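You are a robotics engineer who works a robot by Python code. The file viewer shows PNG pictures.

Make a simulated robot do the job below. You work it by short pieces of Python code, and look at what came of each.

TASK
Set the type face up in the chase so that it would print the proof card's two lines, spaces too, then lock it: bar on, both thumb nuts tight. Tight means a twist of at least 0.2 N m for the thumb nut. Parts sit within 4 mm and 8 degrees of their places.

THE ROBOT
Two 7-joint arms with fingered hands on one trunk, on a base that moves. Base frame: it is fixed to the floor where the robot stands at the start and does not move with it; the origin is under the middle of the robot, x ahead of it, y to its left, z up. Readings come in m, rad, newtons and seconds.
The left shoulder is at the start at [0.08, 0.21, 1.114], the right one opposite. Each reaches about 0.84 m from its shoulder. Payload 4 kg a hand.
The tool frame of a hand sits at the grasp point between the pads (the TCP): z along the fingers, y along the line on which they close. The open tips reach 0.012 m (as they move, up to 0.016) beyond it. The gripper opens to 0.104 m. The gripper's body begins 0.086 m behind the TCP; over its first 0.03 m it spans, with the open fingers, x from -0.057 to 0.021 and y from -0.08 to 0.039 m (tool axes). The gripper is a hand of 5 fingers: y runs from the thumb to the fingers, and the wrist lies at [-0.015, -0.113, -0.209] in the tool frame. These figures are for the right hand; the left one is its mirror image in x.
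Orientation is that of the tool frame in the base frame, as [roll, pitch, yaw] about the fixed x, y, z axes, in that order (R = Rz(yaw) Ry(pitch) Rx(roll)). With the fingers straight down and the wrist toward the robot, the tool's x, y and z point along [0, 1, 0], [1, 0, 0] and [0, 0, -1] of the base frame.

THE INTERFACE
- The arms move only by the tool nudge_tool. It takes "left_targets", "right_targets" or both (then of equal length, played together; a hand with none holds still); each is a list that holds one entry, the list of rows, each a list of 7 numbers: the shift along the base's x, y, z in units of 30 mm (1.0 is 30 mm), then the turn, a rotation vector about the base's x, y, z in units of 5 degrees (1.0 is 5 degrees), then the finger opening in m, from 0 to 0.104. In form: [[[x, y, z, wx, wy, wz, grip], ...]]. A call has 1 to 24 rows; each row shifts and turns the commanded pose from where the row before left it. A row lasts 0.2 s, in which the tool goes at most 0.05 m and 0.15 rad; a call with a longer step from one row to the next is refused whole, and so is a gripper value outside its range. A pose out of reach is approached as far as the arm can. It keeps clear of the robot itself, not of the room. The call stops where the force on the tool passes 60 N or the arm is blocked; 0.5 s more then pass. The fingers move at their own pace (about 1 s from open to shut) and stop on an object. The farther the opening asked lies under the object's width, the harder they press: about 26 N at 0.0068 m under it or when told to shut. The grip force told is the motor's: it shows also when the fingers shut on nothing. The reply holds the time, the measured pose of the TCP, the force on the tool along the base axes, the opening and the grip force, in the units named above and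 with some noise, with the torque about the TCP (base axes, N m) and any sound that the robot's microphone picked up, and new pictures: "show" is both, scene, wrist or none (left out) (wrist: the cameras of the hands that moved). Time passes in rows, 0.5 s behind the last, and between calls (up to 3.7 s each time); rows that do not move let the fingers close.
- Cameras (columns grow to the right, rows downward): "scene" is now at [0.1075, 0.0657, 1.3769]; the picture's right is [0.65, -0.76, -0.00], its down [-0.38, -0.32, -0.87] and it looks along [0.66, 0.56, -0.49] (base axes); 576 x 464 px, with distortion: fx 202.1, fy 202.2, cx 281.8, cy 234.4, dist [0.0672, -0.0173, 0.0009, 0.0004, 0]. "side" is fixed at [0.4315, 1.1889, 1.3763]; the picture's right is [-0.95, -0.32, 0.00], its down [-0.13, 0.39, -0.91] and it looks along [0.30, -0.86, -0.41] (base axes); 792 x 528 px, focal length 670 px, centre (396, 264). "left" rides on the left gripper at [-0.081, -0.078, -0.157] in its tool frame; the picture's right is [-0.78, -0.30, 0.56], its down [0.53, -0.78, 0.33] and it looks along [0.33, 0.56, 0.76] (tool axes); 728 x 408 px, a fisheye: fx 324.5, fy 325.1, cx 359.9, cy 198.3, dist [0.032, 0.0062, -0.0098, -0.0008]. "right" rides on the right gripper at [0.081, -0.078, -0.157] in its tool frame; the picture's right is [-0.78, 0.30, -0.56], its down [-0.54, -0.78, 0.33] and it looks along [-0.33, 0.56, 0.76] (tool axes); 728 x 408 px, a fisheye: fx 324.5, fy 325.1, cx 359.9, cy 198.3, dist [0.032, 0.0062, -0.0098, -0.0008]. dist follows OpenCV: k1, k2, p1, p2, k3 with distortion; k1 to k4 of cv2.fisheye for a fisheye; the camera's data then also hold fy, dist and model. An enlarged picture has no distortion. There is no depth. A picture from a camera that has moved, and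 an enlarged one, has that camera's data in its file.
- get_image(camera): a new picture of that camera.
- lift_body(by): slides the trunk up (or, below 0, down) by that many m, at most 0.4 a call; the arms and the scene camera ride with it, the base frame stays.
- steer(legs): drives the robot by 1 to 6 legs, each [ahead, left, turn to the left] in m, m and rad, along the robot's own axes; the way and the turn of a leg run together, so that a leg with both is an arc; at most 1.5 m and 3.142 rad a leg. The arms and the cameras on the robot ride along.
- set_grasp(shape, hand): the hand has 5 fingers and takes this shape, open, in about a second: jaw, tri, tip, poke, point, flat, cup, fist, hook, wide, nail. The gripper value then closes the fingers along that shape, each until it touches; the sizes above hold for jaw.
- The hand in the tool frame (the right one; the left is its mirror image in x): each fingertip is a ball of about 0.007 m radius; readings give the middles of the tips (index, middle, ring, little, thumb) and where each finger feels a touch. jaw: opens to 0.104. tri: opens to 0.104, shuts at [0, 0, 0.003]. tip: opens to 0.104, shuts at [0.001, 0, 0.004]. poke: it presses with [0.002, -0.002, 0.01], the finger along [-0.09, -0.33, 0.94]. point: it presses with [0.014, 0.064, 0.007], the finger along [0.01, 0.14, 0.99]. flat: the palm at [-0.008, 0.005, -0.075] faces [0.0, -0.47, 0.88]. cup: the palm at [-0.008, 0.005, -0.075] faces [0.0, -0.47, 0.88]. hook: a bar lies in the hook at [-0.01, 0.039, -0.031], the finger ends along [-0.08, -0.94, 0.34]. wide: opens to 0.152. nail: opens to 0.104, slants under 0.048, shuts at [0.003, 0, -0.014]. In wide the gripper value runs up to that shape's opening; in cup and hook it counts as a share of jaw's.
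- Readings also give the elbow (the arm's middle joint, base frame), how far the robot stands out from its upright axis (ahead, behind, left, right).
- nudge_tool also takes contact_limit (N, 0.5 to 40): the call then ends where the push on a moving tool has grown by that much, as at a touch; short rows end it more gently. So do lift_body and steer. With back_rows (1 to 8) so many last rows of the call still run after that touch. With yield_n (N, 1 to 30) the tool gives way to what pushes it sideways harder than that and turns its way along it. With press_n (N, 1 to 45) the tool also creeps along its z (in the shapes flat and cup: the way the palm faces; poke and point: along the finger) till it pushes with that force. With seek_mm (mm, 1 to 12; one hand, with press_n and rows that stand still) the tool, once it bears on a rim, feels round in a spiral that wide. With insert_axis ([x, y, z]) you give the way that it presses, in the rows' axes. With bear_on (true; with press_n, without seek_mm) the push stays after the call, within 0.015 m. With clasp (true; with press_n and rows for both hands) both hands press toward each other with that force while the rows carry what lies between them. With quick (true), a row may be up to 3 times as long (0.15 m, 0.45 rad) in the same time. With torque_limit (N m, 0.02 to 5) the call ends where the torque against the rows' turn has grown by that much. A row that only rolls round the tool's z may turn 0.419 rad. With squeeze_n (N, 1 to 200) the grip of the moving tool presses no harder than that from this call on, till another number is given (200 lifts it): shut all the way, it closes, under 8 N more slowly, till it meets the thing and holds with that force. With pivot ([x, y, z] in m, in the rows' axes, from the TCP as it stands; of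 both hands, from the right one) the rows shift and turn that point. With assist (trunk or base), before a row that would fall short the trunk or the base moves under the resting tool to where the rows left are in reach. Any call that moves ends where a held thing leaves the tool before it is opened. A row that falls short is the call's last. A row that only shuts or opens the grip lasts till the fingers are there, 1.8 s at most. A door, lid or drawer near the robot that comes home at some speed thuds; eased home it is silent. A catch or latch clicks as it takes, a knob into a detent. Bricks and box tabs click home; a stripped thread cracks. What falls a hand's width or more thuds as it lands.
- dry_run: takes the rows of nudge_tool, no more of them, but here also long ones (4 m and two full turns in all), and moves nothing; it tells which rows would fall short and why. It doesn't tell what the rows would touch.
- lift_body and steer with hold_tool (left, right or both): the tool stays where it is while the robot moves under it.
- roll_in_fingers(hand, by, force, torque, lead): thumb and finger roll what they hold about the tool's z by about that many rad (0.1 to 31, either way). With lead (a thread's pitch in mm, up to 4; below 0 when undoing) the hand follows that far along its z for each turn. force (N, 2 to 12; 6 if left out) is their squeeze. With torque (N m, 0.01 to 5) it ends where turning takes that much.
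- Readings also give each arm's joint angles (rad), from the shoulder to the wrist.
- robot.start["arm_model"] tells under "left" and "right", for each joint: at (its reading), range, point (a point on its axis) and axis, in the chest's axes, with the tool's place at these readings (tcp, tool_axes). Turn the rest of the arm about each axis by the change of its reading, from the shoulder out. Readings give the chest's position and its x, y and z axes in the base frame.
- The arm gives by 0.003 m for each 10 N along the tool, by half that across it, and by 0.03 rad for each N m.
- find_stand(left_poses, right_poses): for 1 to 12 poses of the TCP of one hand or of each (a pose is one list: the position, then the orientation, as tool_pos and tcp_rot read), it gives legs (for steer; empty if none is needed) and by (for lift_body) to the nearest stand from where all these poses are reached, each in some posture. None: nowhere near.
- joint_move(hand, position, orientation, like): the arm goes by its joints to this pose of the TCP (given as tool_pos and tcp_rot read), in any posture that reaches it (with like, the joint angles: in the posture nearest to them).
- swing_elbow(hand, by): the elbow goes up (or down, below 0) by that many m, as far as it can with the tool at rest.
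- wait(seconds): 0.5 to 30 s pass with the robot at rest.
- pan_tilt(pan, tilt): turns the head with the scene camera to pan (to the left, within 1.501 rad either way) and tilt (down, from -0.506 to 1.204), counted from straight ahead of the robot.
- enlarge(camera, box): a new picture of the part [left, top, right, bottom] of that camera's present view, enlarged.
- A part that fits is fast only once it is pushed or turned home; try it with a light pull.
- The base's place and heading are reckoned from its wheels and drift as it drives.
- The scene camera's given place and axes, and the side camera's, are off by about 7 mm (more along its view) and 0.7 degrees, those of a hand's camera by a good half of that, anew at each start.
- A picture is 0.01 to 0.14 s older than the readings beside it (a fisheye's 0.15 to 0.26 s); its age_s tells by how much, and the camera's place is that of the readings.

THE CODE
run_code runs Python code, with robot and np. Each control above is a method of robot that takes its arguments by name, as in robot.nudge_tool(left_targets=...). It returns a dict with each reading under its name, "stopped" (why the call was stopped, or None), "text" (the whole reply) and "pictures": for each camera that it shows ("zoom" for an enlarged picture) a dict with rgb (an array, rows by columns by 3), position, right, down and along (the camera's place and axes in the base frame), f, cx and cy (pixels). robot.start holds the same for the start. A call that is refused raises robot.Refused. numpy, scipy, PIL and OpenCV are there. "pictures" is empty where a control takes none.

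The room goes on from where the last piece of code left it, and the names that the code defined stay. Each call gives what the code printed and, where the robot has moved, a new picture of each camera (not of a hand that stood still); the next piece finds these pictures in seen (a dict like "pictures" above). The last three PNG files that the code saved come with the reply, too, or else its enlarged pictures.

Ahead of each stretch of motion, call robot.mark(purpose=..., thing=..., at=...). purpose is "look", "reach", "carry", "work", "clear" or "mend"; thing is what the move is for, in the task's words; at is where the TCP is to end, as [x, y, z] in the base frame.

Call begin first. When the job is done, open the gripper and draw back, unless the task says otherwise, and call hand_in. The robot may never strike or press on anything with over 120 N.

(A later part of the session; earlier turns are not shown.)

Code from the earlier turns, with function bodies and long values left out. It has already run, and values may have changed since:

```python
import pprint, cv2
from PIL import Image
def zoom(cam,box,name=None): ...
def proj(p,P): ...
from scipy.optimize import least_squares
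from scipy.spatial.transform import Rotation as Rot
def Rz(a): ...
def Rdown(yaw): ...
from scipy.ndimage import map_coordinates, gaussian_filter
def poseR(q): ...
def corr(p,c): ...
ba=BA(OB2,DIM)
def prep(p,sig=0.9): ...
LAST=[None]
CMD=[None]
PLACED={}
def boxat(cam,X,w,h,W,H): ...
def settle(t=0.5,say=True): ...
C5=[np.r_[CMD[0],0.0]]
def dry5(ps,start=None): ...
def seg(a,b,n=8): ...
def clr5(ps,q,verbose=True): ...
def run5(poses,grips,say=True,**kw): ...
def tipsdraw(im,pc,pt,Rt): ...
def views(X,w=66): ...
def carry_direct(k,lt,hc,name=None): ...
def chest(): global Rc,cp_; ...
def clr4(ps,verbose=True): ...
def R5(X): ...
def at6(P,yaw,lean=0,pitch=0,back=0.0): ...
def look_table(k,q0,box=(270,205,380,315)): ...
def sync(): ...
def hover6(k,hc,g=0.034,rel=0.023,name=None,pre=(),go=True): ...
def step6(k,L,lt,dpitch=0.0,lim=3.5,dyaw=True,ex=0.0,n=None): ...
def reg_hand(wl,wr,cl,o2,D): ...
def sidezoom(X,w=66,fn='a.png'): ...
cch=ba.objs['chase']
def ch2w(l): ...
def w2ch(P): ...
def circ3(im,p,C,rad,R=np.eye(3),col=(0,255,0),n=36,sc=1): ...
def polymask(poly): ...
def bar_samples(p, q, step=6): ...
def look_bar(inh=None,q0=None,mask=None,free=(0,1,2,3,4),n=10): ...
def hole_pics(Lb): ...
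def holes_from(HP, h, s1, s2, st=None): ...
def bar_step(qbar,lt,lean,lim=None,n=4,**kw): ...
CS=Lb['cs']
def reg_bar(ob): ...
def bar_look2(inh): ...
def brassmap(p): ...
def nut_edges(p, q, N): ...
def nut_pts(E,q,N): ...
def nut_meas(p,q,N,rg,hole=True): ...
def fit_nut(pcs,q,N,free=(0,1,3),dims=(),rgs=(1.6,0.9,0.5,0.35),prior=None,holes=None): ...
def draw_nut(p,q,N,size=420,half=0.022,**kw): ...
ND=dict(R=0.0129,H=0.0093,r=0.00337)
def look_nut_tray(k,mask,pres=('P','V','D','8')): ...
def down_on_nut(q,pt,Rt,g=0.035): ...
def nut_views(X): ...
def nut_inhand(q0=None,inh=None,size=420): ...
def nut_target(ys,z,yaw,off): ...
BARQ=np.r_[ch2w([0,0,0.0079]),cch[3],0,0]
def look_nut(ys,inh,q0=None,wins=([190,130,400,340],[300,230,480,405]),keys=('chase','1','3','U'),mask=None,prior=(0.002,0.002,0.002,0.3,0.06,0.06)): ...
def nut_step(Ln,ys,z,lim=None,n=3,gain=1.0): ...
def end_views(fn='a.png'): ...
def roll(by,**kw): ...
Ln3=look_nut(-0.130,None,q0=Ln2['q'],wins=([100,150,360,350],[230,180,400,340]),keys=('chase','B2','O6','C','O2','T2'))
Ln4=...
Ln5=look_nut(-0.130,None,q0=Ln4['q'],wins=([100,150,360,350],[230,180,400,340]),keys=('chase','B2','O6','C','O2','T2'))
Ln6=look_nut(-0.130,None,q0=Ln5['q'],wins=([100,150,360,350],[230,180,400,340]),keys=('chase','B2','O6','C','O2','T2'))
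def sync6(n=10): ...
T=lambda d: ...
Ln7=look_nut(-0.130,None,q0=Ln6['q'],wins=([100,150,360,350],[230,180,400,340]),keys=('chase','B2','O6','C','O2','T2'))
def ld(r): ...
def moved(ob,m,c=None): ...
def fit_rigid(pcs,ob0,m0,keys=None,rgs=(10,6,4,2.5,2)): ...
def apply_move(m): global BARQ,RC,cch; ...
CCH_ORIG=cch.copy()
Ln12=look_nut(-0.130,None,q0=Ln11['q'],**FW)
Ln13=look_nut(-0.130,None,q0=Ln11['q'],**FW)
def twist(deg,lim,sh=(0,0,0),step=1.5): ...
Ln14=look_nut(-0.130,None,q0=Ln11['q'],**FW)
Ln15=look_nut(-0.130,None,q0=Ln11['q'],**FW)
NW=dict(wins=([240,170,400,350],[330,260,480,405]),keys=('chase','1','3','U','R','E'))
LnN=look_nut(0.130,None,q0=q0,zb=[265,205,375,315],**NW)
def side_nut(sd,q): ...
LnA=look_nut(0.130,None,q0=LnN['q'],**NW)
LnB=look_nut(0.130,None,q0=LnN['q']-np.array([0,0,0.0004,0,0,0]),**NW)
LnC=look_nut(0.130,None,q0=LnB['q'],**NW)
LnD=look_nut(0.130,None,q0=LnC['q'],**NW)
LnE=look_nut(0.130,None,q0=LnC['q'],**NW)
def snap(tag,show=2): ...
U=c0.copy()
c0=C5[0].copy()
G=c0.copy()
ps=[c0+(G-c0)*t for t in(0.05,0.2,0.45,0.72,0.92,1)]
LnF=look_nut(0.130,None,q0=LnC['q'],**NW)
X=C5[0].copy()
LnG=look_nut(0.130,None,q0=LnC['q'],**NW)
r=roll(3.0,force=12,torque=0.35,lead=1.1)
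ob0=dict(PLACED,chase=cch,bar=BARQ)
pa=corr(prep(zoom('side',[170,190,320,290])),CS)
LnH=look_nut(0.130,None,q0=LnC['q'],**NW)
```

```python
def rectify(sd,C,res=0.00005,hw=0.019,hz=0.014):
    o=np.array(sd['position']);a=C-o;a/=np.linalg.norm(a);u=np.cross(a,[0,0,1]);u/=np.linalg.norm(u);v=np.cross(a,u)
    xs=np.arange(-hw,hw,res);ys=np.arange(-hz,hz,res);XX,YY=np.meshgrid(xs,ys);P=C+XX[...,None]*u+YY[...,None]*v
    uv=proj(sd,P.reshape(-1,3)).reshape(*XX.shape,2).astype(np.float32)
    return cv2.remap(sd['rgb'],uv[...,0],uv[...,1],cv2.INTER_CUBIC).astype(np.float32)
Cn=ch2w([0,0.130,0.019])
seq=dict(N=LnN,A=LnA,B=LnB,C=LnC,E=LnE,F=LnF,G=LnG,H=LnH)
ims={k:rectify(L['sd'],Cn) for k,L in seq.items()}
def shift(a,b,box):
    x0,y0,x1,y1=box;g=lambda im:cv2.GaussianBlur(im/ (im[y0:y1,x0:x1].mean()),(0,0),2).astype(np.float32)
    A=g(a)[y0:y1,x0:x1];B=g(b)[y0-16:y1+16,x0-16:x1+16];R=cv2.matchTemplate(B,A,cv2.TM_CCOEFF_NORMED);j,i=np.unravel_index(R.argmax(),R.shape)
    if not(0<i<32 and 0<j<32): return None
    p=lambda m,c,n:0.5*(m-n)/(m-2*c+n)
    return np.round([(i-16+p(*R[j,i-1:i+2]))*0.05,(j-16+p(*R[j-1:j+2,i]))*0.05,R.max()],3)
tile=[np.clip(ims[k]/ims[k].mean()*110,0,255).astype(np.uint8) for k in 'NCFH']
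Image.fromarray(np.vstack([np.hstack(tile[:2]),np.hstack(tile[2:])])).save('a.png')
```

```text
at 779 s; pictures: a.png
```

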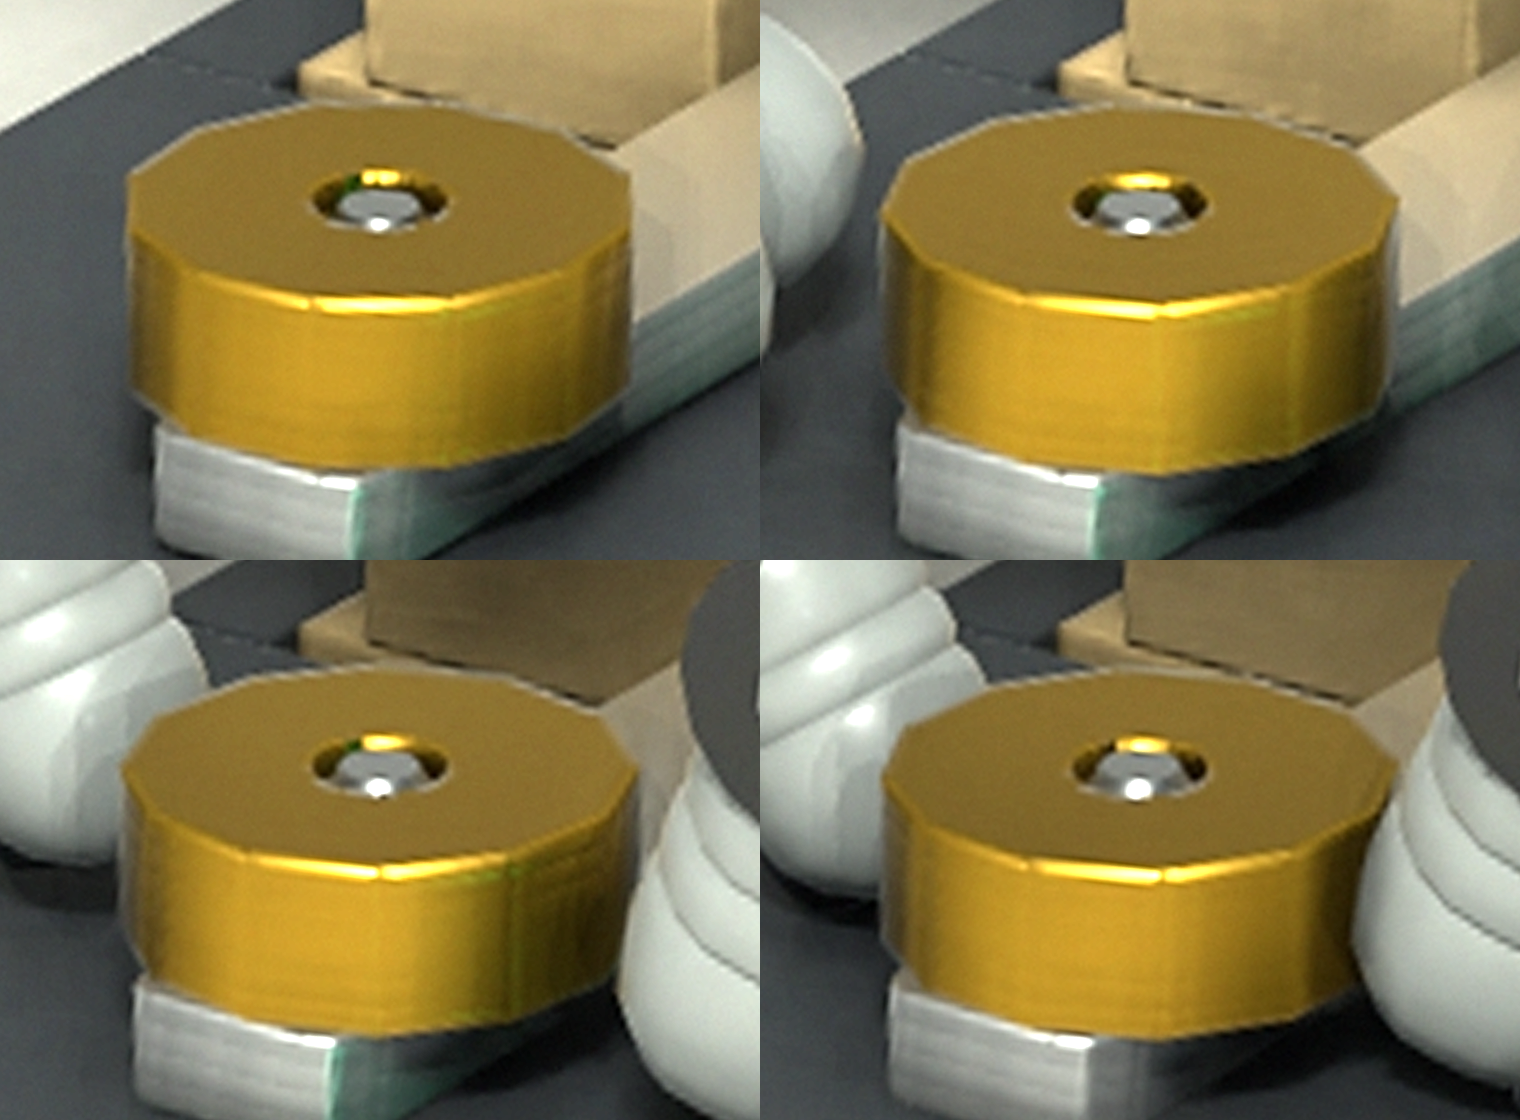

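```python
for k in 'ABCEFGH':
    print(k,'stud',shift(ims['N'],ims[k],(350,192,410,232)),'holeL',shift(ims['N'],ims[k],(290,165,340,235)),'holeR',shift(ims['N'],ims[k],(422,165,470,235)),'ref',shift(ims['N'],ims[k],(280,18,400,95)))
print('C-H edge',shift(ims['C'],ims['H'],(200,270,520,340)),'bottom',shift(ims['C'],ims['H'],(380,430,540,500)),'ref',shift(ims['C'],ims['H'],(280,18,400,95)))
Cf=CCH_ORIG[:3]+Rz(CCH_ORIG[3])@[0,-0.130,ba.D['h1']+0.019]
fs=dict(a3=Ln3,a4=Ln4,a5=Ln5,a6=Ln6,a7=Ln7);fi={k:rectify(L['sd'],Cf) for k,L in fs.items()}
fi['now']=rectify(corr(zoom('side',boxat('side',ch2w([0,-0.13,0.0137]),66,44,792,528)),CS),ch2w([0,-0.13,0.019]))
for k in fi: print(k,'stud',shift(fi['a5'],fi[k],(355,190,410,235)),'holeL',shift(fi['a5'],fi[k],(290,165,342,240)),'holeR',shift(fi['a5'],fi[k],(425,165,475,240)),'ref',shift(fi['a5'],fi[k],(100,455,420,540)))
tile=[np.clip(fi[k]/fi[k].mean()*110,0,255).astype(np.uint8) for k in ('a4','a5','a7','now')]
Image.fromarray(np.vstack([np.hstack(tile[:2]),np.hstack(tile[2:])])).save('a.png')
```

```text
A stud [-0.001  0.002  0.999] holeL [0.004 0.005 0.998] holeR [0.002 0.007 0.997] ref [-0.047 -0.003  0.948]
B stud [-0.021  0.102  0.966] holeL [-0.052  0.093  0.948] holeR [0.071 0.1   0.931] ref [-0.058 -0.003  0.946]
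C stud [-0.017  0.103  0.971] holeL [-0.053  0.099  0.952] holeR [0.053 0.103 0.936] ref [-0.007 -0.02   0.989]
E stud [-0.02   0.096  0.971] holeL [-0.024  0.134  0.961] holeR [0.075 0.121 0.969] ref None
F stud [-0.015  0.136  0.951] holeL [-0.082  0.185  0.946] holeR [0.075 0.206 0.946] ref [-0.043  0.005  0.926]
G stud [-0.03   0.225  0.89 ] holeL [-0.106  0.348  0.963] holeR [0.144 0.313 0.928] ref [-0.07  -0.007  0.931]
H stud [-0.024  0.199  0.905] holeL [-0.102  0.33   0.945] holeR [0.134 0.304 0.932] ref [-0.06  -0.016  0.969]
C-H edge [0.086 0.25  0.993] bottom [-0.277  0.265  0.99 ] ref [-0.049  0.001  0.98 ]
a3 stud None holeL None holeR None ref [0.234 0.003 0.937]
a4 stud [ 0.005 -0.057  0.978] holeL [ 0.008 -0.133  0.985] holeR [-0.048 -0.086  0.981] ref [0.133 0.003 0.995]
a5 stud [-0.    -0.001  1.   ] holeL [-0. -0.  1.] holeR [ 0. -0.  1.] ref [-0.001  0.     1.   ]
a6 stud [0.031 0.034 0.992] holeL [0.004 0.047 0.986] holeR [0.032 0.067 0.98 ] ref [-0.028  0.009  0.992]
a7 stud [0.031 0.035 0.992] holeL [0.003 0.046 0.985] holeR [0.038 0.065 0.982] ref [-0.043  0.002  0.996]
now stud [-0.058 -0.157  0.98 ] holeL [-0.088 -0.135  0.98 ] holeR [-0.065 -0.102  0.967] ref [ 0.007 -0.096  0.863]
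at 779 s; pictures: a.png
```

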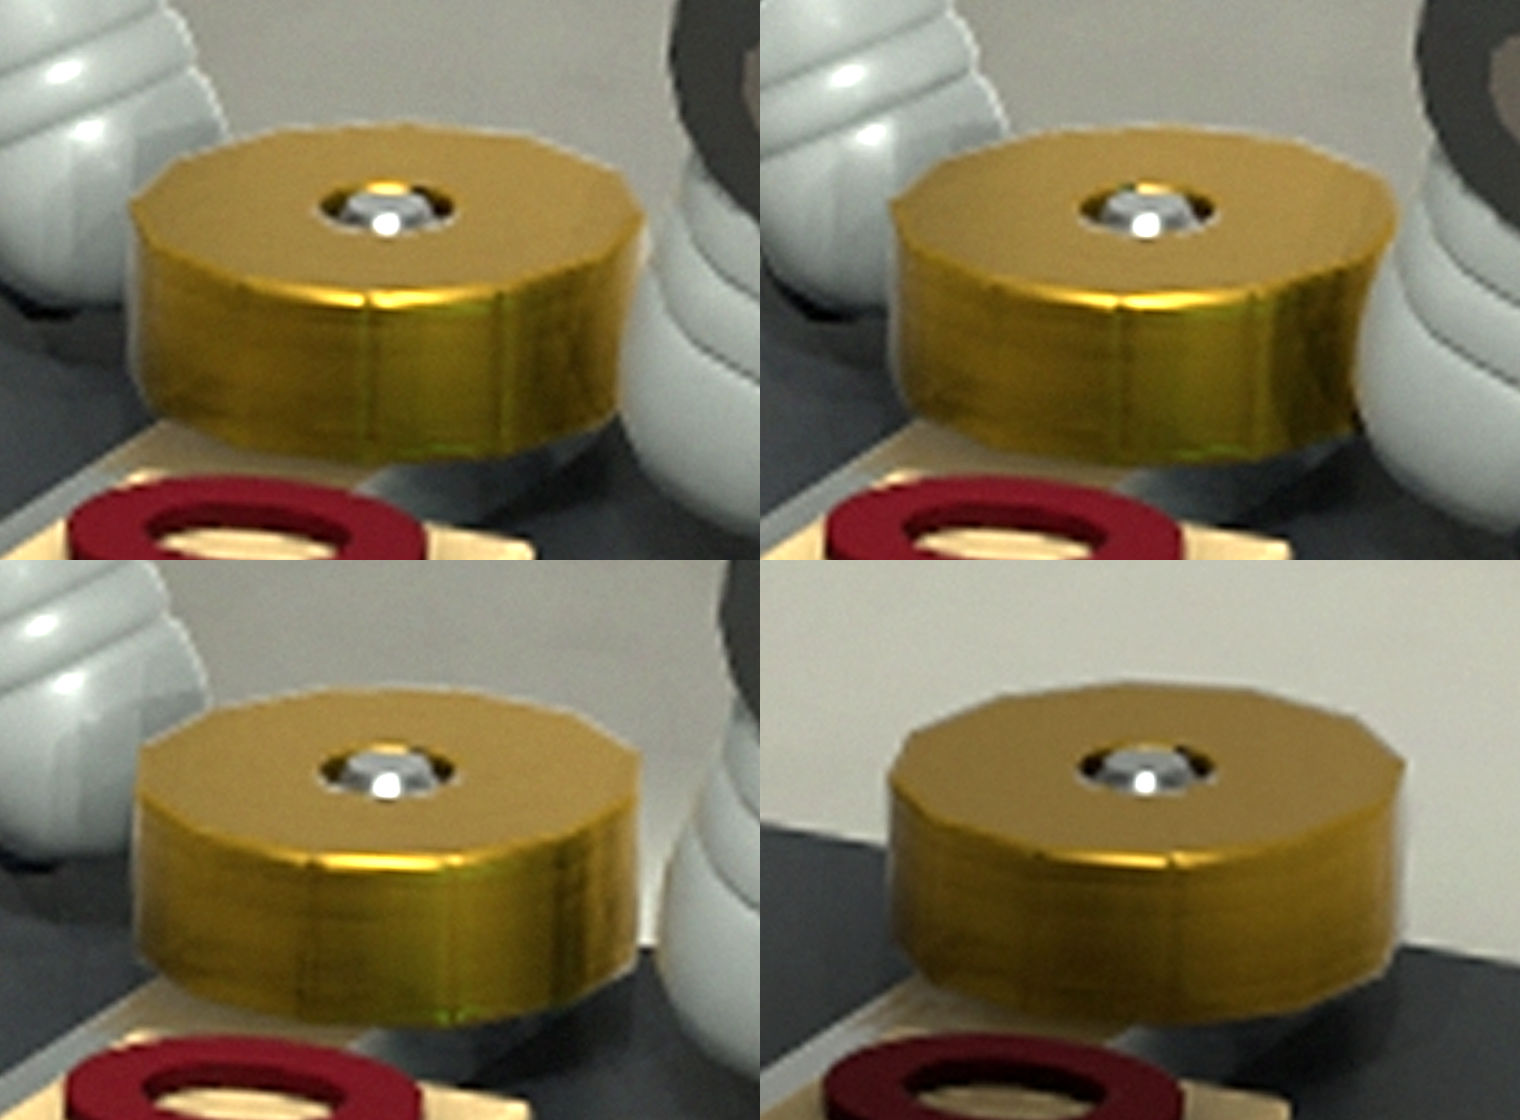

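```python
def rect_top(L,res=0.00004,hw=0.0062):
    p=L['z'];q=L['q'];C=q[:3]+poseR(q)@[0,0,ND['H']];o=np.array(p['position']);a=C-o;el=np.degrees(np.arcsin(-a[2]/np.linalg.norm(a)))
    u=np.r_[a[:2],0];u/=np.linalg.norm(u);v=np.cross(u,[0,0,1])
    xs=np.arange(-hw,hw,res);XX,YY=np.meshgrid(xs,xs);P=C+XX[...,None]*u+YY[...,None]*v
    uv=proj(p,P.reshape(-1,3)).reshape(*XX.shape,2).astype(np.float32)
    return cv2.remap(p['rgb'],uv[...,0],uv[...,1],cv2.INTER_CUBIC).astype(np.float32),el
HS=dict(nA=LnA,nB=LnB,nC=LnC,nF=LnF,nG=LnG,nH=LnH,f4=Ln4,f5=Ln5,f7=Ln7,f12=Ln12,f14=Ln14,f15=Ln15)
RT={k:rect_top(L) for k,L in HS.items()}
t=[]
for k,(im,el) in RT.items():
    a=np.ascontiguousarray(np.clip(im/im.mean()*110,0,255).astype(np.uint8));cv2.putText(a,'%s %.1f'%(k,el),(4,18),0,0.6,(0,0,0),2);t.append(a)
Image.fromarray(np.vstack([np.hstack(t[i:i+4]) for i in(0,4,8)])).save('a.png')
```

```text
at 779 s; pictures: a.png
```

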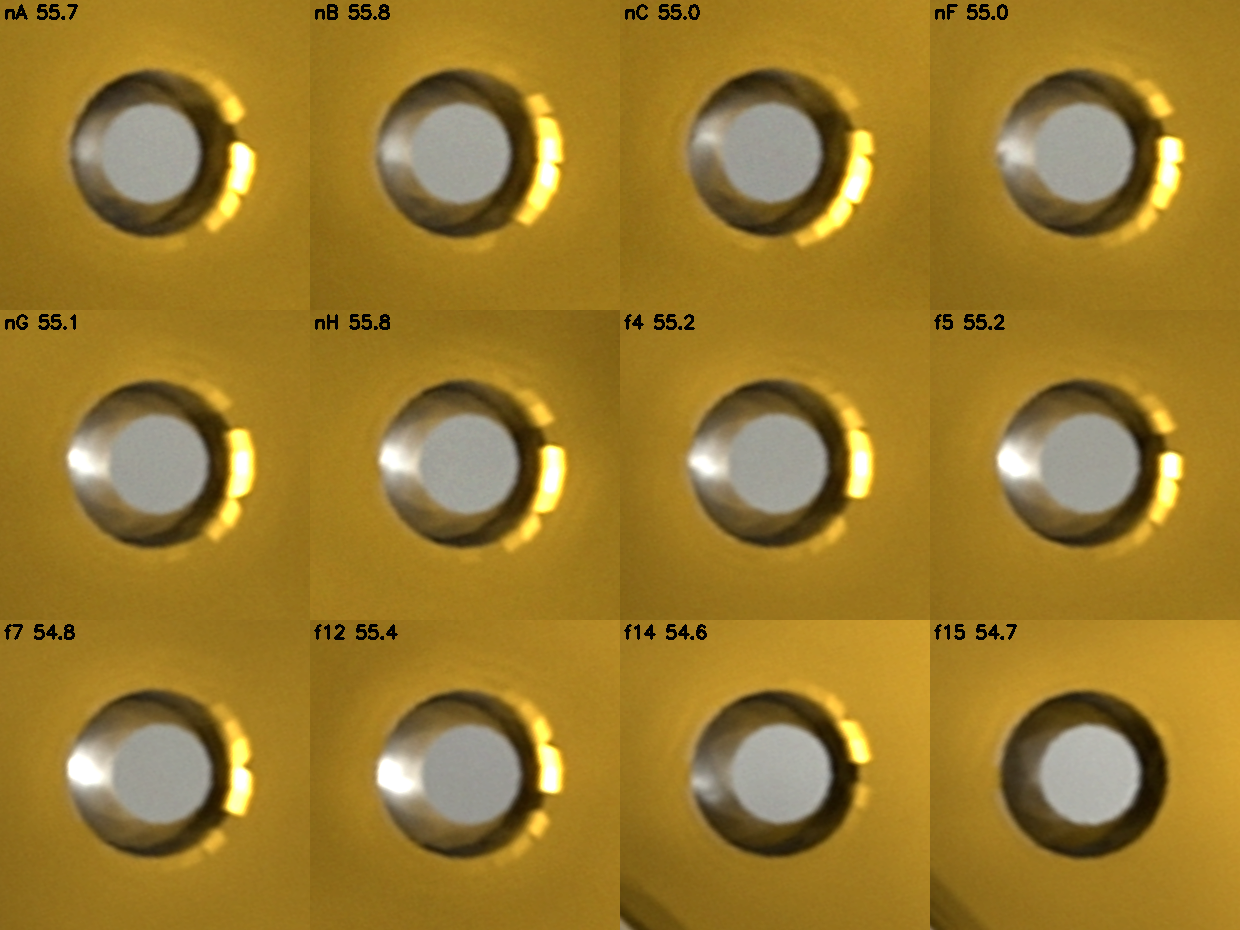

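```python
def circ_fit(f,c0,r0,angs,rg,sign,fixr=None):
    pts=[]
    for a in angs:
        rr=np.arange(r0-rg,r0+rg,0.25);v=map_coordinates(f,[c0[1]+rr*np.sin(a),c0[0]+rr*np.cos(a)],order=1);g=np.gradient(v)*sign;g=np.clip(g-0.4*g.max(),0,None)
        if g.sum()>0: r=(rr*g).sum()/g.sum();pts.append((c0[0]+r*np.cos(a),c0[1]+r*np.sin(a)))
    P=np.array(pts);s=least_squares(lambda x:np.hypot(P[:,0]-x[0],P[:,1]-x[1])-(fixr or x[2]),[*c0,r0],loss='cauchy',f_scale=0.7);return s.x,np.median(np.abs(s.fun))
DEP={}
for k,(im,el) in RT.items():
    s=cv2.GaussianBlur(im,(0,0),1.5);blue=s[...,2];
    up=np.radians(np.r_[np.arange(-125,125,3)]);d,e1=circ_fit(blue,(158,154),50,up,12,-1);d,e1=circ_fit(blue,d[:2],d[2],up,7,-1)
    red=s[...,0]-s[...,2];an=np.radians(np.r_[np.arange(70,155,2),np.arange(205,290,2)]);h,e2=circ_fit(red,(154,154),84,an,10,1,fixr=84.0)
    off=(d[0]-h[0])*0.04*np.tan(np.radians(el));DEP[k]=off
    print(k,np.round(d,2),round(e1,2),np.round(h[:2],2),round(e2,2),'stud above rim mm %.3f'%off,'side %.3f'%((d[1]-h[1])*0.04))
```

```text
nA [150.17 153.02  49.9 ] 0.22 [153.68 153.2 ] 0.35 stud above rim mm -0.206 side -0.007
nB [150.01 153.06  50.27] 0.23 [149.65 153.32] 0.26 stud above rim mm 0.021 side -0.010
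nC [151.25 152.3   50.  ] 0.22 [150.9  152.74] 0.35 stud above rim mm 0.020 side -0.017
nF [153.25 152.59  49.94] 0.26 [151.46 152.81] 0.21 stud above rim mm 0.102 side -0.009
nG [158.02 153.97  50.1 ] 0.21 [152.57 154.19] 0.3 stud above rim mm 0.313 side -0.009
nH [158.05 153.53  50.16] 0.24 [153.48 153.86] 0.28 stud above rim mm 0.270 side -0.013
f4 [157.22 153.22  50.08] 0.24 [152.45 153.19] 0.29 stud above rim mm 0.275 side 0.001
f5 [158.96 153.14  50.11] 0.24 [151.68 153.23] 0.29 stud above rim mm 0.419 side -0.004
f7 [161.1  153.28  50.24] 0.25 [152.27 153.52] 0.46 stud above rim mm 0.501 side -0.010
f12 [160.28 154.19  50.31] 0.23 [151.97 154.13] 0.22 stud above rim mm 0.482 side 0.002
f14 [161.1  153.36  49.76] 0.22 [154.03 153.62] 0.56 stud above rim mm 0.398 side -0.011
f15 [159.85 154.2   50.2 ] 0.22 [152.11 154.42] 0.37 stud above rim mm 0.438 side -0.009
at 779 s; pictures: none, as the robot has not moved
```

```python
def depth(L,say=True,tag=''):
    im,el=rect_top(L);s=cv2.GaussianBlur(im,(0,0),1.5);blue=s[...,2]
    m=(blue>0.6*blue.max())&(np.abs(s[...,0]-blue)<0.15*s[...,0]);
    up=np.radians(np.r_[np.arange(-125,125,3)]);d,e1=circ_fit(blue,(156,154),50,up,14,-1);d,e1=circ_fit(blue,d[:2],d[2],up,7,-1)
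    red=s[...,0]-s[...,2];an=np.radians(np.r_[np.arange(70,155,2),np.arange(205,290,2)]);h,e2=circ_fit(red,(d[0]-4,d[1]),84,an,10,1,fixr=84.0);h,e2=circ_fit(red,h[:2],84,an,7,1,fixr=84.0)
    off=(d[0]-h[0])*0.04*np.tan(np.radians(el))
    if say: print(tag,'stud above rim %.3f'%off,round(e1,2),round(e2,2))
    return off
def unwrap(L,r0=0.0033,r1=0.0043):
    p=L['z'];q=L['q'];C=q[:3]+poseR(q)@[0,0,ND['H']-0.0002];o=np.array(p['position']);a=C-o;az=np.degrees(np.arctan2(a[1],a[0]))
    an=np.radians(np.arange(-180,180,0.25));rr=np.linspace(0.0028,0.0047,50);P=C+np.stack([rr[:,None]*np.cos(an),rr[:,None]*np.sin(an),0*rr[:,None]*an],-1)
    uv=proj(p,P.reshape(-1,3)).reshape(50,-1,2).astype(np.float32);im=cv2.remap(p['rgb'],uv[...,0],uv[...,1],cv2.INTER_CUBIC)
    return im
rows=[]
for k,L in dict(nA=LnA,nB=LnB,nC=LnC,nD=LnD,nE=LnE,nF=LnF,nG=LnG,nH=LnH,f4=Ln4,f5=Ln5,f7=Ln7,f12=Ln12,f13=Ln13,f14=Ln14).items():
    depth(L,tag=k);im=unwrap(L)[:,(180-130)*4:(180+10)*4];im=np.ascontiguousarray(cv2.resize(np.clip(im/im.mean()*100,0,255).astype(np.uint8),None,fx=2.5,fy=1.2))
    for a in np.arange(-130,10,10): cv2.line(im,(int((a+130)*10),0),(int((a+130)*10),7),(0,255,255),1)
    cv2.putText(im,'%s ph %.1f'%(k,np.degrees(L['q'][3])%30),(4,45),0,0.7,(255,255,255),2);rows.append(im)
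Image.fromarray(np.vstack(rows)).save('a.png')
```

```text
nA stud above rim -0.209 0.22 0.31
nB stud above rim 0.026 0.23 0.27
nC stud above rim 0.021 0.22 0.31
nD stud above rim 0.031 0.27 0.4
nE stud above rim -0.105 0.17 0.47
nF stud above rim 0.101 0.26 0.22
nG stud above rim 0.311 0.21 0.29
nH stud above rim 0.268 0.24 0.28
f4 stud above rim 0.273 0.24 0.27
f5 stud above rim 0.417 0.24 0.27
f7 stud above rim 0.498 0.25 0.41
f12 stud above rim 0.480 0.23 0.22
f13 stud above rim 0.385 0.19 0.31
f14 stud above rim 0.394 0.22 0.52
at 779 s; pictures: a.png
```

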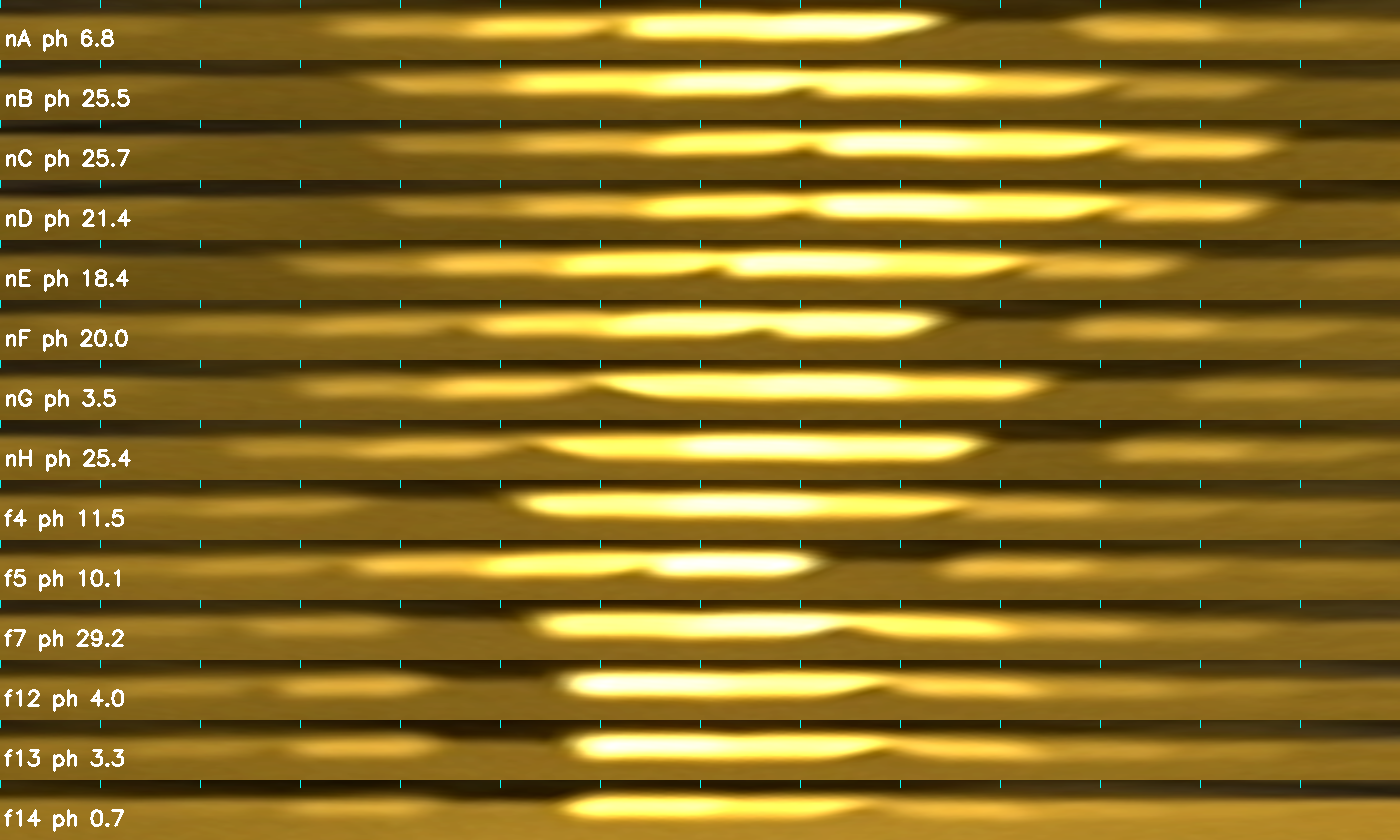

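```python
X,e=sync6();print(X,np.degrees(X[3:]),e,LAST[0]['right_tcp_rot'])
r0=LAST[0]['right_tcp_rot'];Rm=Rot.from_euler('xyz',r0).as_matrix();yaw=X[3]
tl=Rot.from_matrix(Rz(-yaw)@Rm@Rdown(0).T).as_rotvec();print('measured tilt',np.degrees(tl))
C5[0]=np.r_[X[:4],tl[0]*0.5+X[4]*0.5,tl[1]*0.5+X[5]*0.5];CMD[0]=X[:4].copy()
c0=C5[0].copy();G=np.array([1.0917,0.2712,0.8816,np.radians(32),0,-0.05]);U=G+[0,0,0.022,0,0,0]
ps=[c0+(U-c0)*np.array([t,t,t,a,a,a]) for t,a in((0.12,0.0),(0.32,0.1),(0.55,0.3),(0.76,0.53),(0.92,0.76),(1,0.93),(1,1))]
E=G.copy();E[3]=np.radians(-10)
print(dry5(ps+[G,E]));chest();clr5(np.array(ps+[G,(G+E)/2,E]),LAST[0]['right_joint angles']);print(LAST[0]['right_elbow'])
```

```text
[ 1.0935  0.2687  0.8766 -0.0463  0.0071 -0.0114] [-2.6514  0.4095 -0.6525] 0.0003911298335994573 [3.137, -0.003, 1.521]
measured tilt [ 0.1714 -0.2634 -0.2021]
every row is in reach
card 0.090 cam 0.159 knuckles 0.046 arm 0.086 elbow end [0.69 0.4  1.08] q [ 0.48  1.07  1.19  0.94 -0.8  -0.87 -0.25] cam at [1.021 0.366 1.035]
[0.7034, 0.3814, 1.0824]
at 779 s; pictures: scene, side
```

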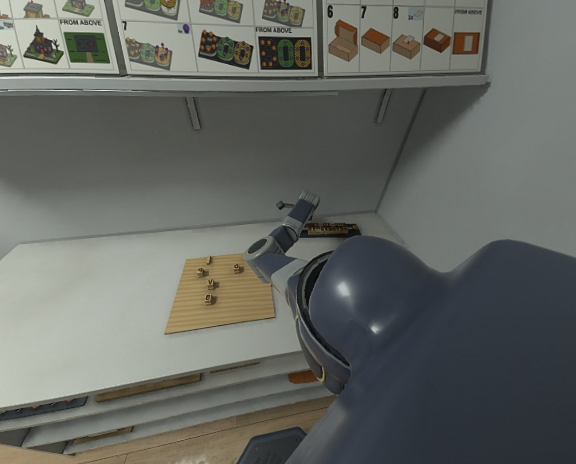

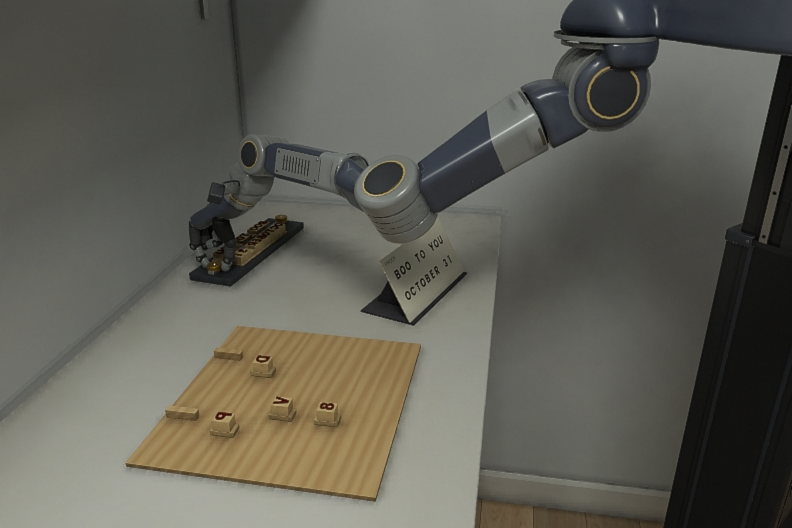

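```python
robot.mark(purpose='reach',thing='thumb nut',at=[float(v) for v in G[:3]])
r=run5([c0+[0,0,0.001,0,0,0]]+ps,[0.04,0.042,0.048,0.055,0.065,0.075,0.08,0.08])
r=robot.set_grasp(shape='tri',hand='right');LAST[0]=r;print(r['right_wrist_force'])
c0=C5[0].copy();ps=[c0+(G-c0)*t for t in(0.05,0.2,0.45,0.72,0.92,1)]
r=run5(ps,[0.037]*6);settle()
LnI=look_nut(0.130,None,q0=LnH['q'],**NW);depth(LnI)
```

```text
t 781.3 stop None tcp [1.0916 0.2715 0.9027] yaw 31.89 tilt [ 1.16 -2.62] F [0.1, -0.2, -0.1] w 0.0801 gf 0.1 elb [0.73 0.34 1.1 ] q [ 0.75  1.16  1.12  0.76 -0.35 -1.21 -1.14] ch 1.2284
   > right joints allow a turn about the tool's z of: [1.92, -0.524]
[0.3, -0.2, -0.3]
t 784.0 stop None tcp [1.0911 0.2708 0.8811] yaw 31.82 tilt [ 1.24 -2.44] F [0.5, 0.9, 0.2] w 0.0339 gf 0.1 elb [0.73 0.34 1.1 ] q [ 0.76  1.14  1.16  0.72 -0.36 -1.15 -1.16] ch 1.2309
   > right joints allow a turn about the tool's z of: [1.92, -0.524]
   settled 784.5 [1.0909, 0.271, 0.881] read-cmd [-0.8 -0.2 -0.6] F [0.16, -0.07, -0.05]
{'n': 746, 'inl': 0.74, 'med': 0.54} tcp [ -0.28 129.4   24.61] reading [ -1.82 129.    21.44] next [ -0.3  129.4   24.62]
nut [ 0.33  0.11 13.48] tilt [ 1.  -1.5] phase 27.5 [(61, 47), (37, 21)] in hand [ 0.3  0.3 11.2]
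 stud above rim 0.378 0.23 0.37
at 785 s; pictures: scene, right, side, look.png
```

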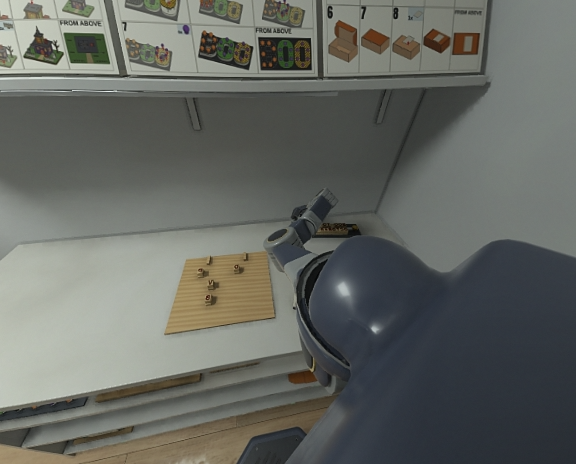

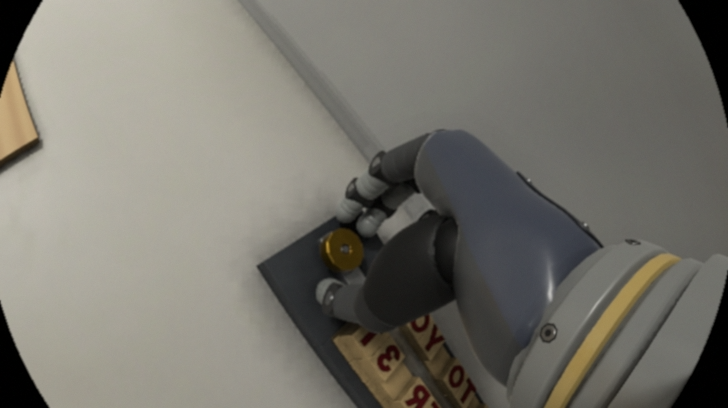

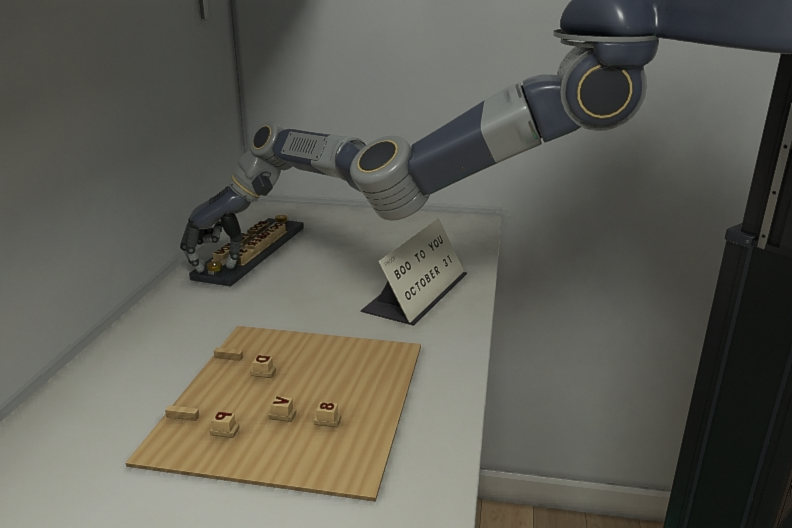

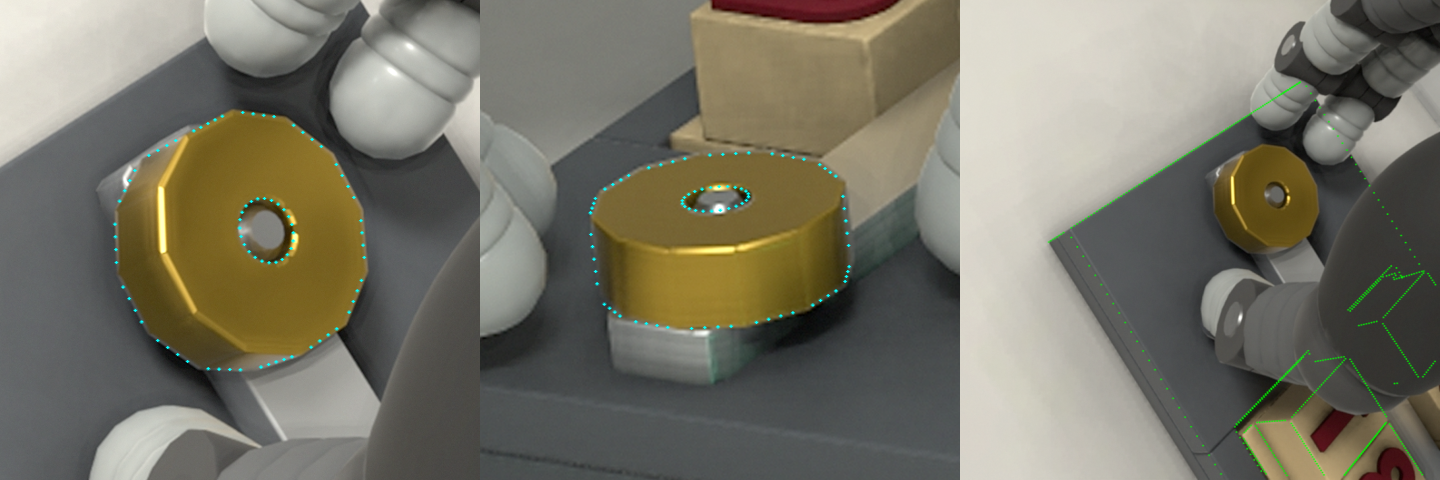

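```python
X=C5[0].copy();X[2]-=0.0004;X[:2]+=R5(X)[:2,:2]@np.array([-0.0004,0.0003])
robot.mark(purpose='work',thing='thumb nut',at=[float(v) for v in X[:3]])
r=run5([X,X],[0.028,0.0],squeeze_n=26);ld(r);print(r['right_fingertips'][:2])
if not r['stopped'] and r['right_gripper_width']>0.015:
    w=twist(16,0.32,step=2.0)
    LnJ=look_nut(0.130,None,q0=LnI['q'],**NW);depth(LnJ)
def strips(d):
    rows=[]
    for k,L in d.items():
        im=unwrap(L)[:,(180-130)*4:(180+10)*4];im=np.ascontiguousarray(cv2.resize(np.clip(im/im.mean()*100,0,255).astype(np.uint8),None,fx=2.5,fy=1.2))
        for a in np.arange(-130,10,10): cv2.line(im,(int((a+130)*10),0),(int((a+130)*10),7),(0,255,255),1)
        cv2.putText(im,'%s ph %.1f'%(k,np.degrees(L['q'][3])%30),(4,45),0,0.7,(255,255,255),2);rows.append(im)
    Image.fromarray(np.vstack(rows)).save('a.png')
strips(dict(H=LnH,I=LnI,J=LnJ))
```

```text
t 785.8 stop None tcp [1.0923 0.2699 0.8819] yaw 31.71 tilt [ 1.19 -2.47] F [-3.0, -1.8, -0.5] w 0.0213 gf 26.4 elb [0.73 0.34 1.1 ] q [ 0.76  1.14  1.16  0.71 -0.36 -1.15 -1.16] ch 1.2309
   > right_touch: [[0.0072, 0.0131, 0.0036], [-0.0057, 0.0116, 0.0028], -, -, [0.0003, -0.0102, 0.0019]]
   > right joints allow a turn about the tool's z of: [1.745, -0.524]
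M [0.01, 0.01, -0.08] F [-3.0, -1.8, -0.5] None gf 26.4 touch [[0.0072, 0.0131, 0.0036], [-0.0057, 0.0116, 0.0028], None, None, [0.0003, -0.0102, 0.0019]] tips [0.0102, 0.0171, 0.0021] [0.0023, -0.0152, 0.0012] []
[[0.0102, 0.0171, 0.0021], [-0.0101, 0.0145, 0.0009]]
every row is in reach
t 787.9 stop None tcp [1.0916 0.2712 0.8816] yaw 16.12 tilt [ 0.55 -2.74] F [-3.7, 0.2, 0.1] w 0.0193 gf 25.9 elb [0.71 0.37 1.09] q [ 0.64  1.09  1.16  0.86 -0.44 -1.04 -0.88] ch 1.2311
   > right_touch: [[0.0079, 0.0132, 0.0029], [-0.0051, 0.0124, 0.0057], -, -, [-0.0021, -0.0098, 0.0022]]
   > right joints allow a turn about the tool's z of: [1.571, -0.698]
M [0.01, -0.03, 0.09] F [-3.7, 0.2, 0.1] None gf 25.9 touch [[0.0079, 0.0132, 0.0029], [-0.0051, 0.0124, 0.0057], None, None, [-0.0021, -0.0098, 0.0022]] tips [0.0087, 0.0151, 0.0023] [-0.002, -0.0148, 0.0027] []
[]
   settled 788.4 [1.0917, 0.2712, 0.8816] read-cmd [-0.5  0.2  0.4] F [-3.19, 0.4, 0.38]
M [0.01, -0.05, 0.15] F [-3.2, 0.0, -0.7] [-3.19, 0.4, 0.38] gf 26.7 touch [[0.0073, 0.0123, 0.0033], [-0.0047, 0.0113, 0.0045], None, None, [-0.0021, -0.0109, 0.0015]] tips [0.0087, 0.0151, 0.0023] [-0.002, -0.0148, 0.0027] []
[-0.0087, 0.015, 0.0017]
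{'n': 867, 'inl': 0.69, 'med': 0.48} tcp [  0.07 128.12  22.14] reading [ -1.02 129.18  22.04] next [  0.06 128.12  22.15]
nut [-0.22 -0.74 13.19] tilt [ 1.1 -1. ] phase 19.3 [(50, 32), (33, 25)] in hand [ 1.2 -0.4  8.9]
 stud above rim 0.258 0.19 0.51
at 788 s; pictures: scene, right, side, look.png, a.png
```

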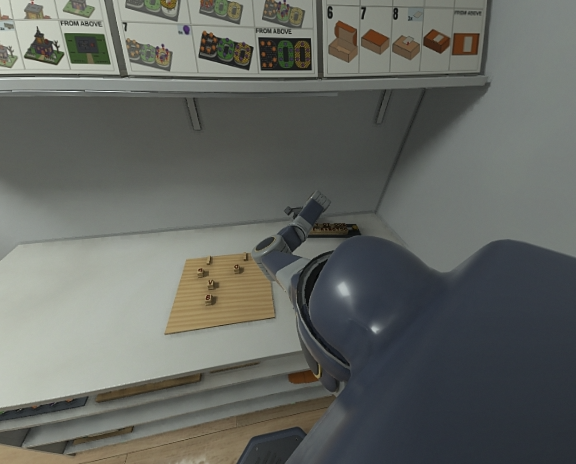

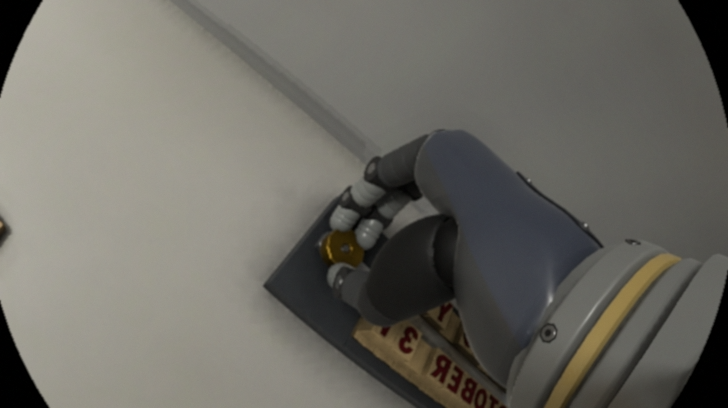

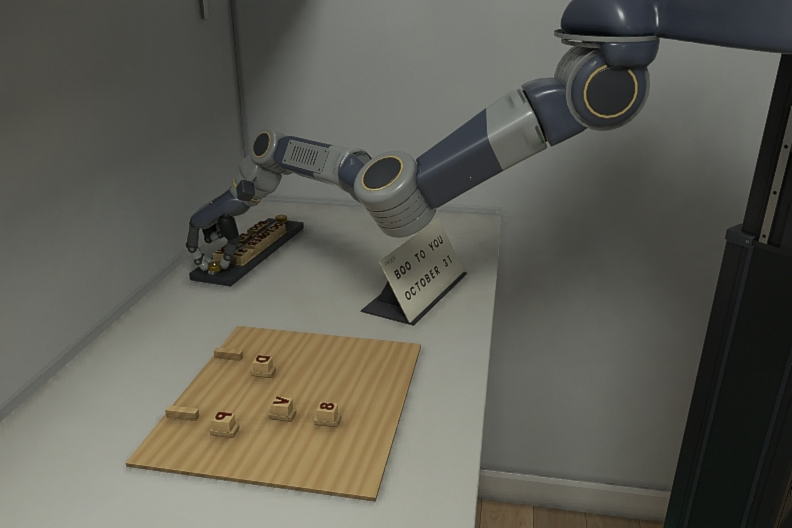

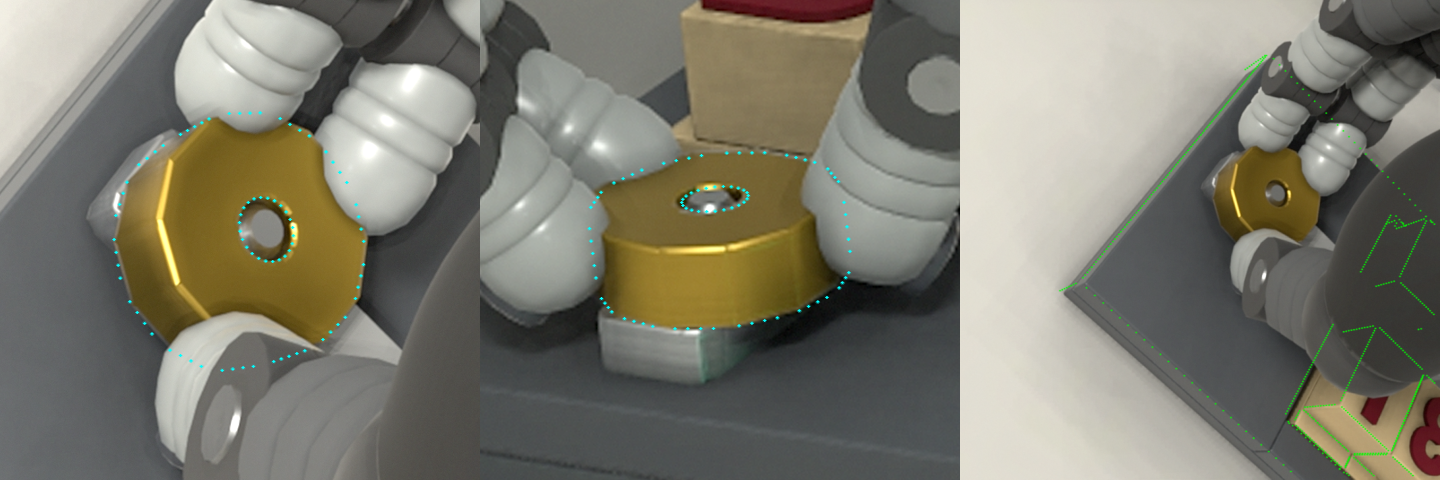

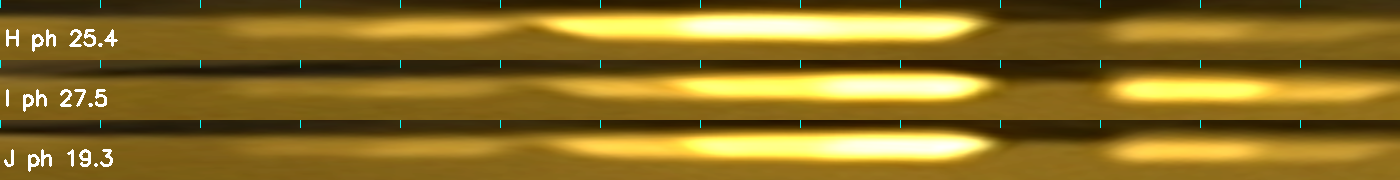

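```python
w=twist(8,0.20,step=2.0,sh=(-0.0008,0.0,-0.0003))
LnK=look_nut(0.130,None,q0=LnI['q'],**NW);depth(LnK)
strips(dict(I=LnI,J=LnJ,K=LnK))
```

```text
every row is in reach
t 789.6 stop None tcp [1.0913 0.2691 0.881 ] yaw 7.92 tilt [ 0.36 -2.59] F [-1.1, -3.2, -1.1] w 0.0192 gf 25.9 elb [0.7  0.38 1.08] q [ 0.58  1.07  1.17  0.91 -0.51 -0.99 -0.71] ch 1.2299
   > right_touch: [[0.007, 0.0134, 0.0035], [-0.0076, 0.0105, 0.0018], -, -, [0.0003, -0.0105, 0.0019]]
   > right joints allow a turn about the tool's z of: [1.396, -0.873]
M [-0.02, -0.02, 0.18] F [-1.1, -3.2, -1.1] None gf 25.9 touch [[0.007, 0.0134, 0.0035], [-0.0076, 0.0105, 0.0018], None, None, [0.0003, -0.0105, 0.0019]] tips [0.0074, 0.0172, 0.0034] [-0.001, -0.0154, 0.0024] []
[]
   settled 790.1 [1.0912, 0.2691, 0.881] read-cmd [-0.2 -1.9  0.1] F [-0.29, -3.24, 0.63]
M [0.01, -0.01, 0.19] F [0.2, -4.1, 0.0] [-0.29, -3.24, 0.63] gf 26.2 touch [[0.0072, 0.0127, 0.0034], [-0.0072, 0.0103, 0.0017], None, None, [0.0006, -0.0097, 0.0021]] tips [0.0074, 0.0172, 0.0034] [-0.001, -0.0154, 0.0024] []
[-0.0096, 0.0142, 0.0006]
{'n': 720, 'inl': 0.67, 'med': 0.57} tcp [ -1.21 127.66  22.53] reading [ -1.58 127.09  21.44] next [ -1.31 127.67  22.43]
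nut [-1.31  0.49 13.76] tilt [ 1.7 -1.7] phase 23.2 [(53, 34), (30, 21)] in hand [ 2.9 -0.2  8.8]
 stud above rim 0.262 0.18 0.58
at 790 s; pictures: scene, right, side, look.png, a.png
```

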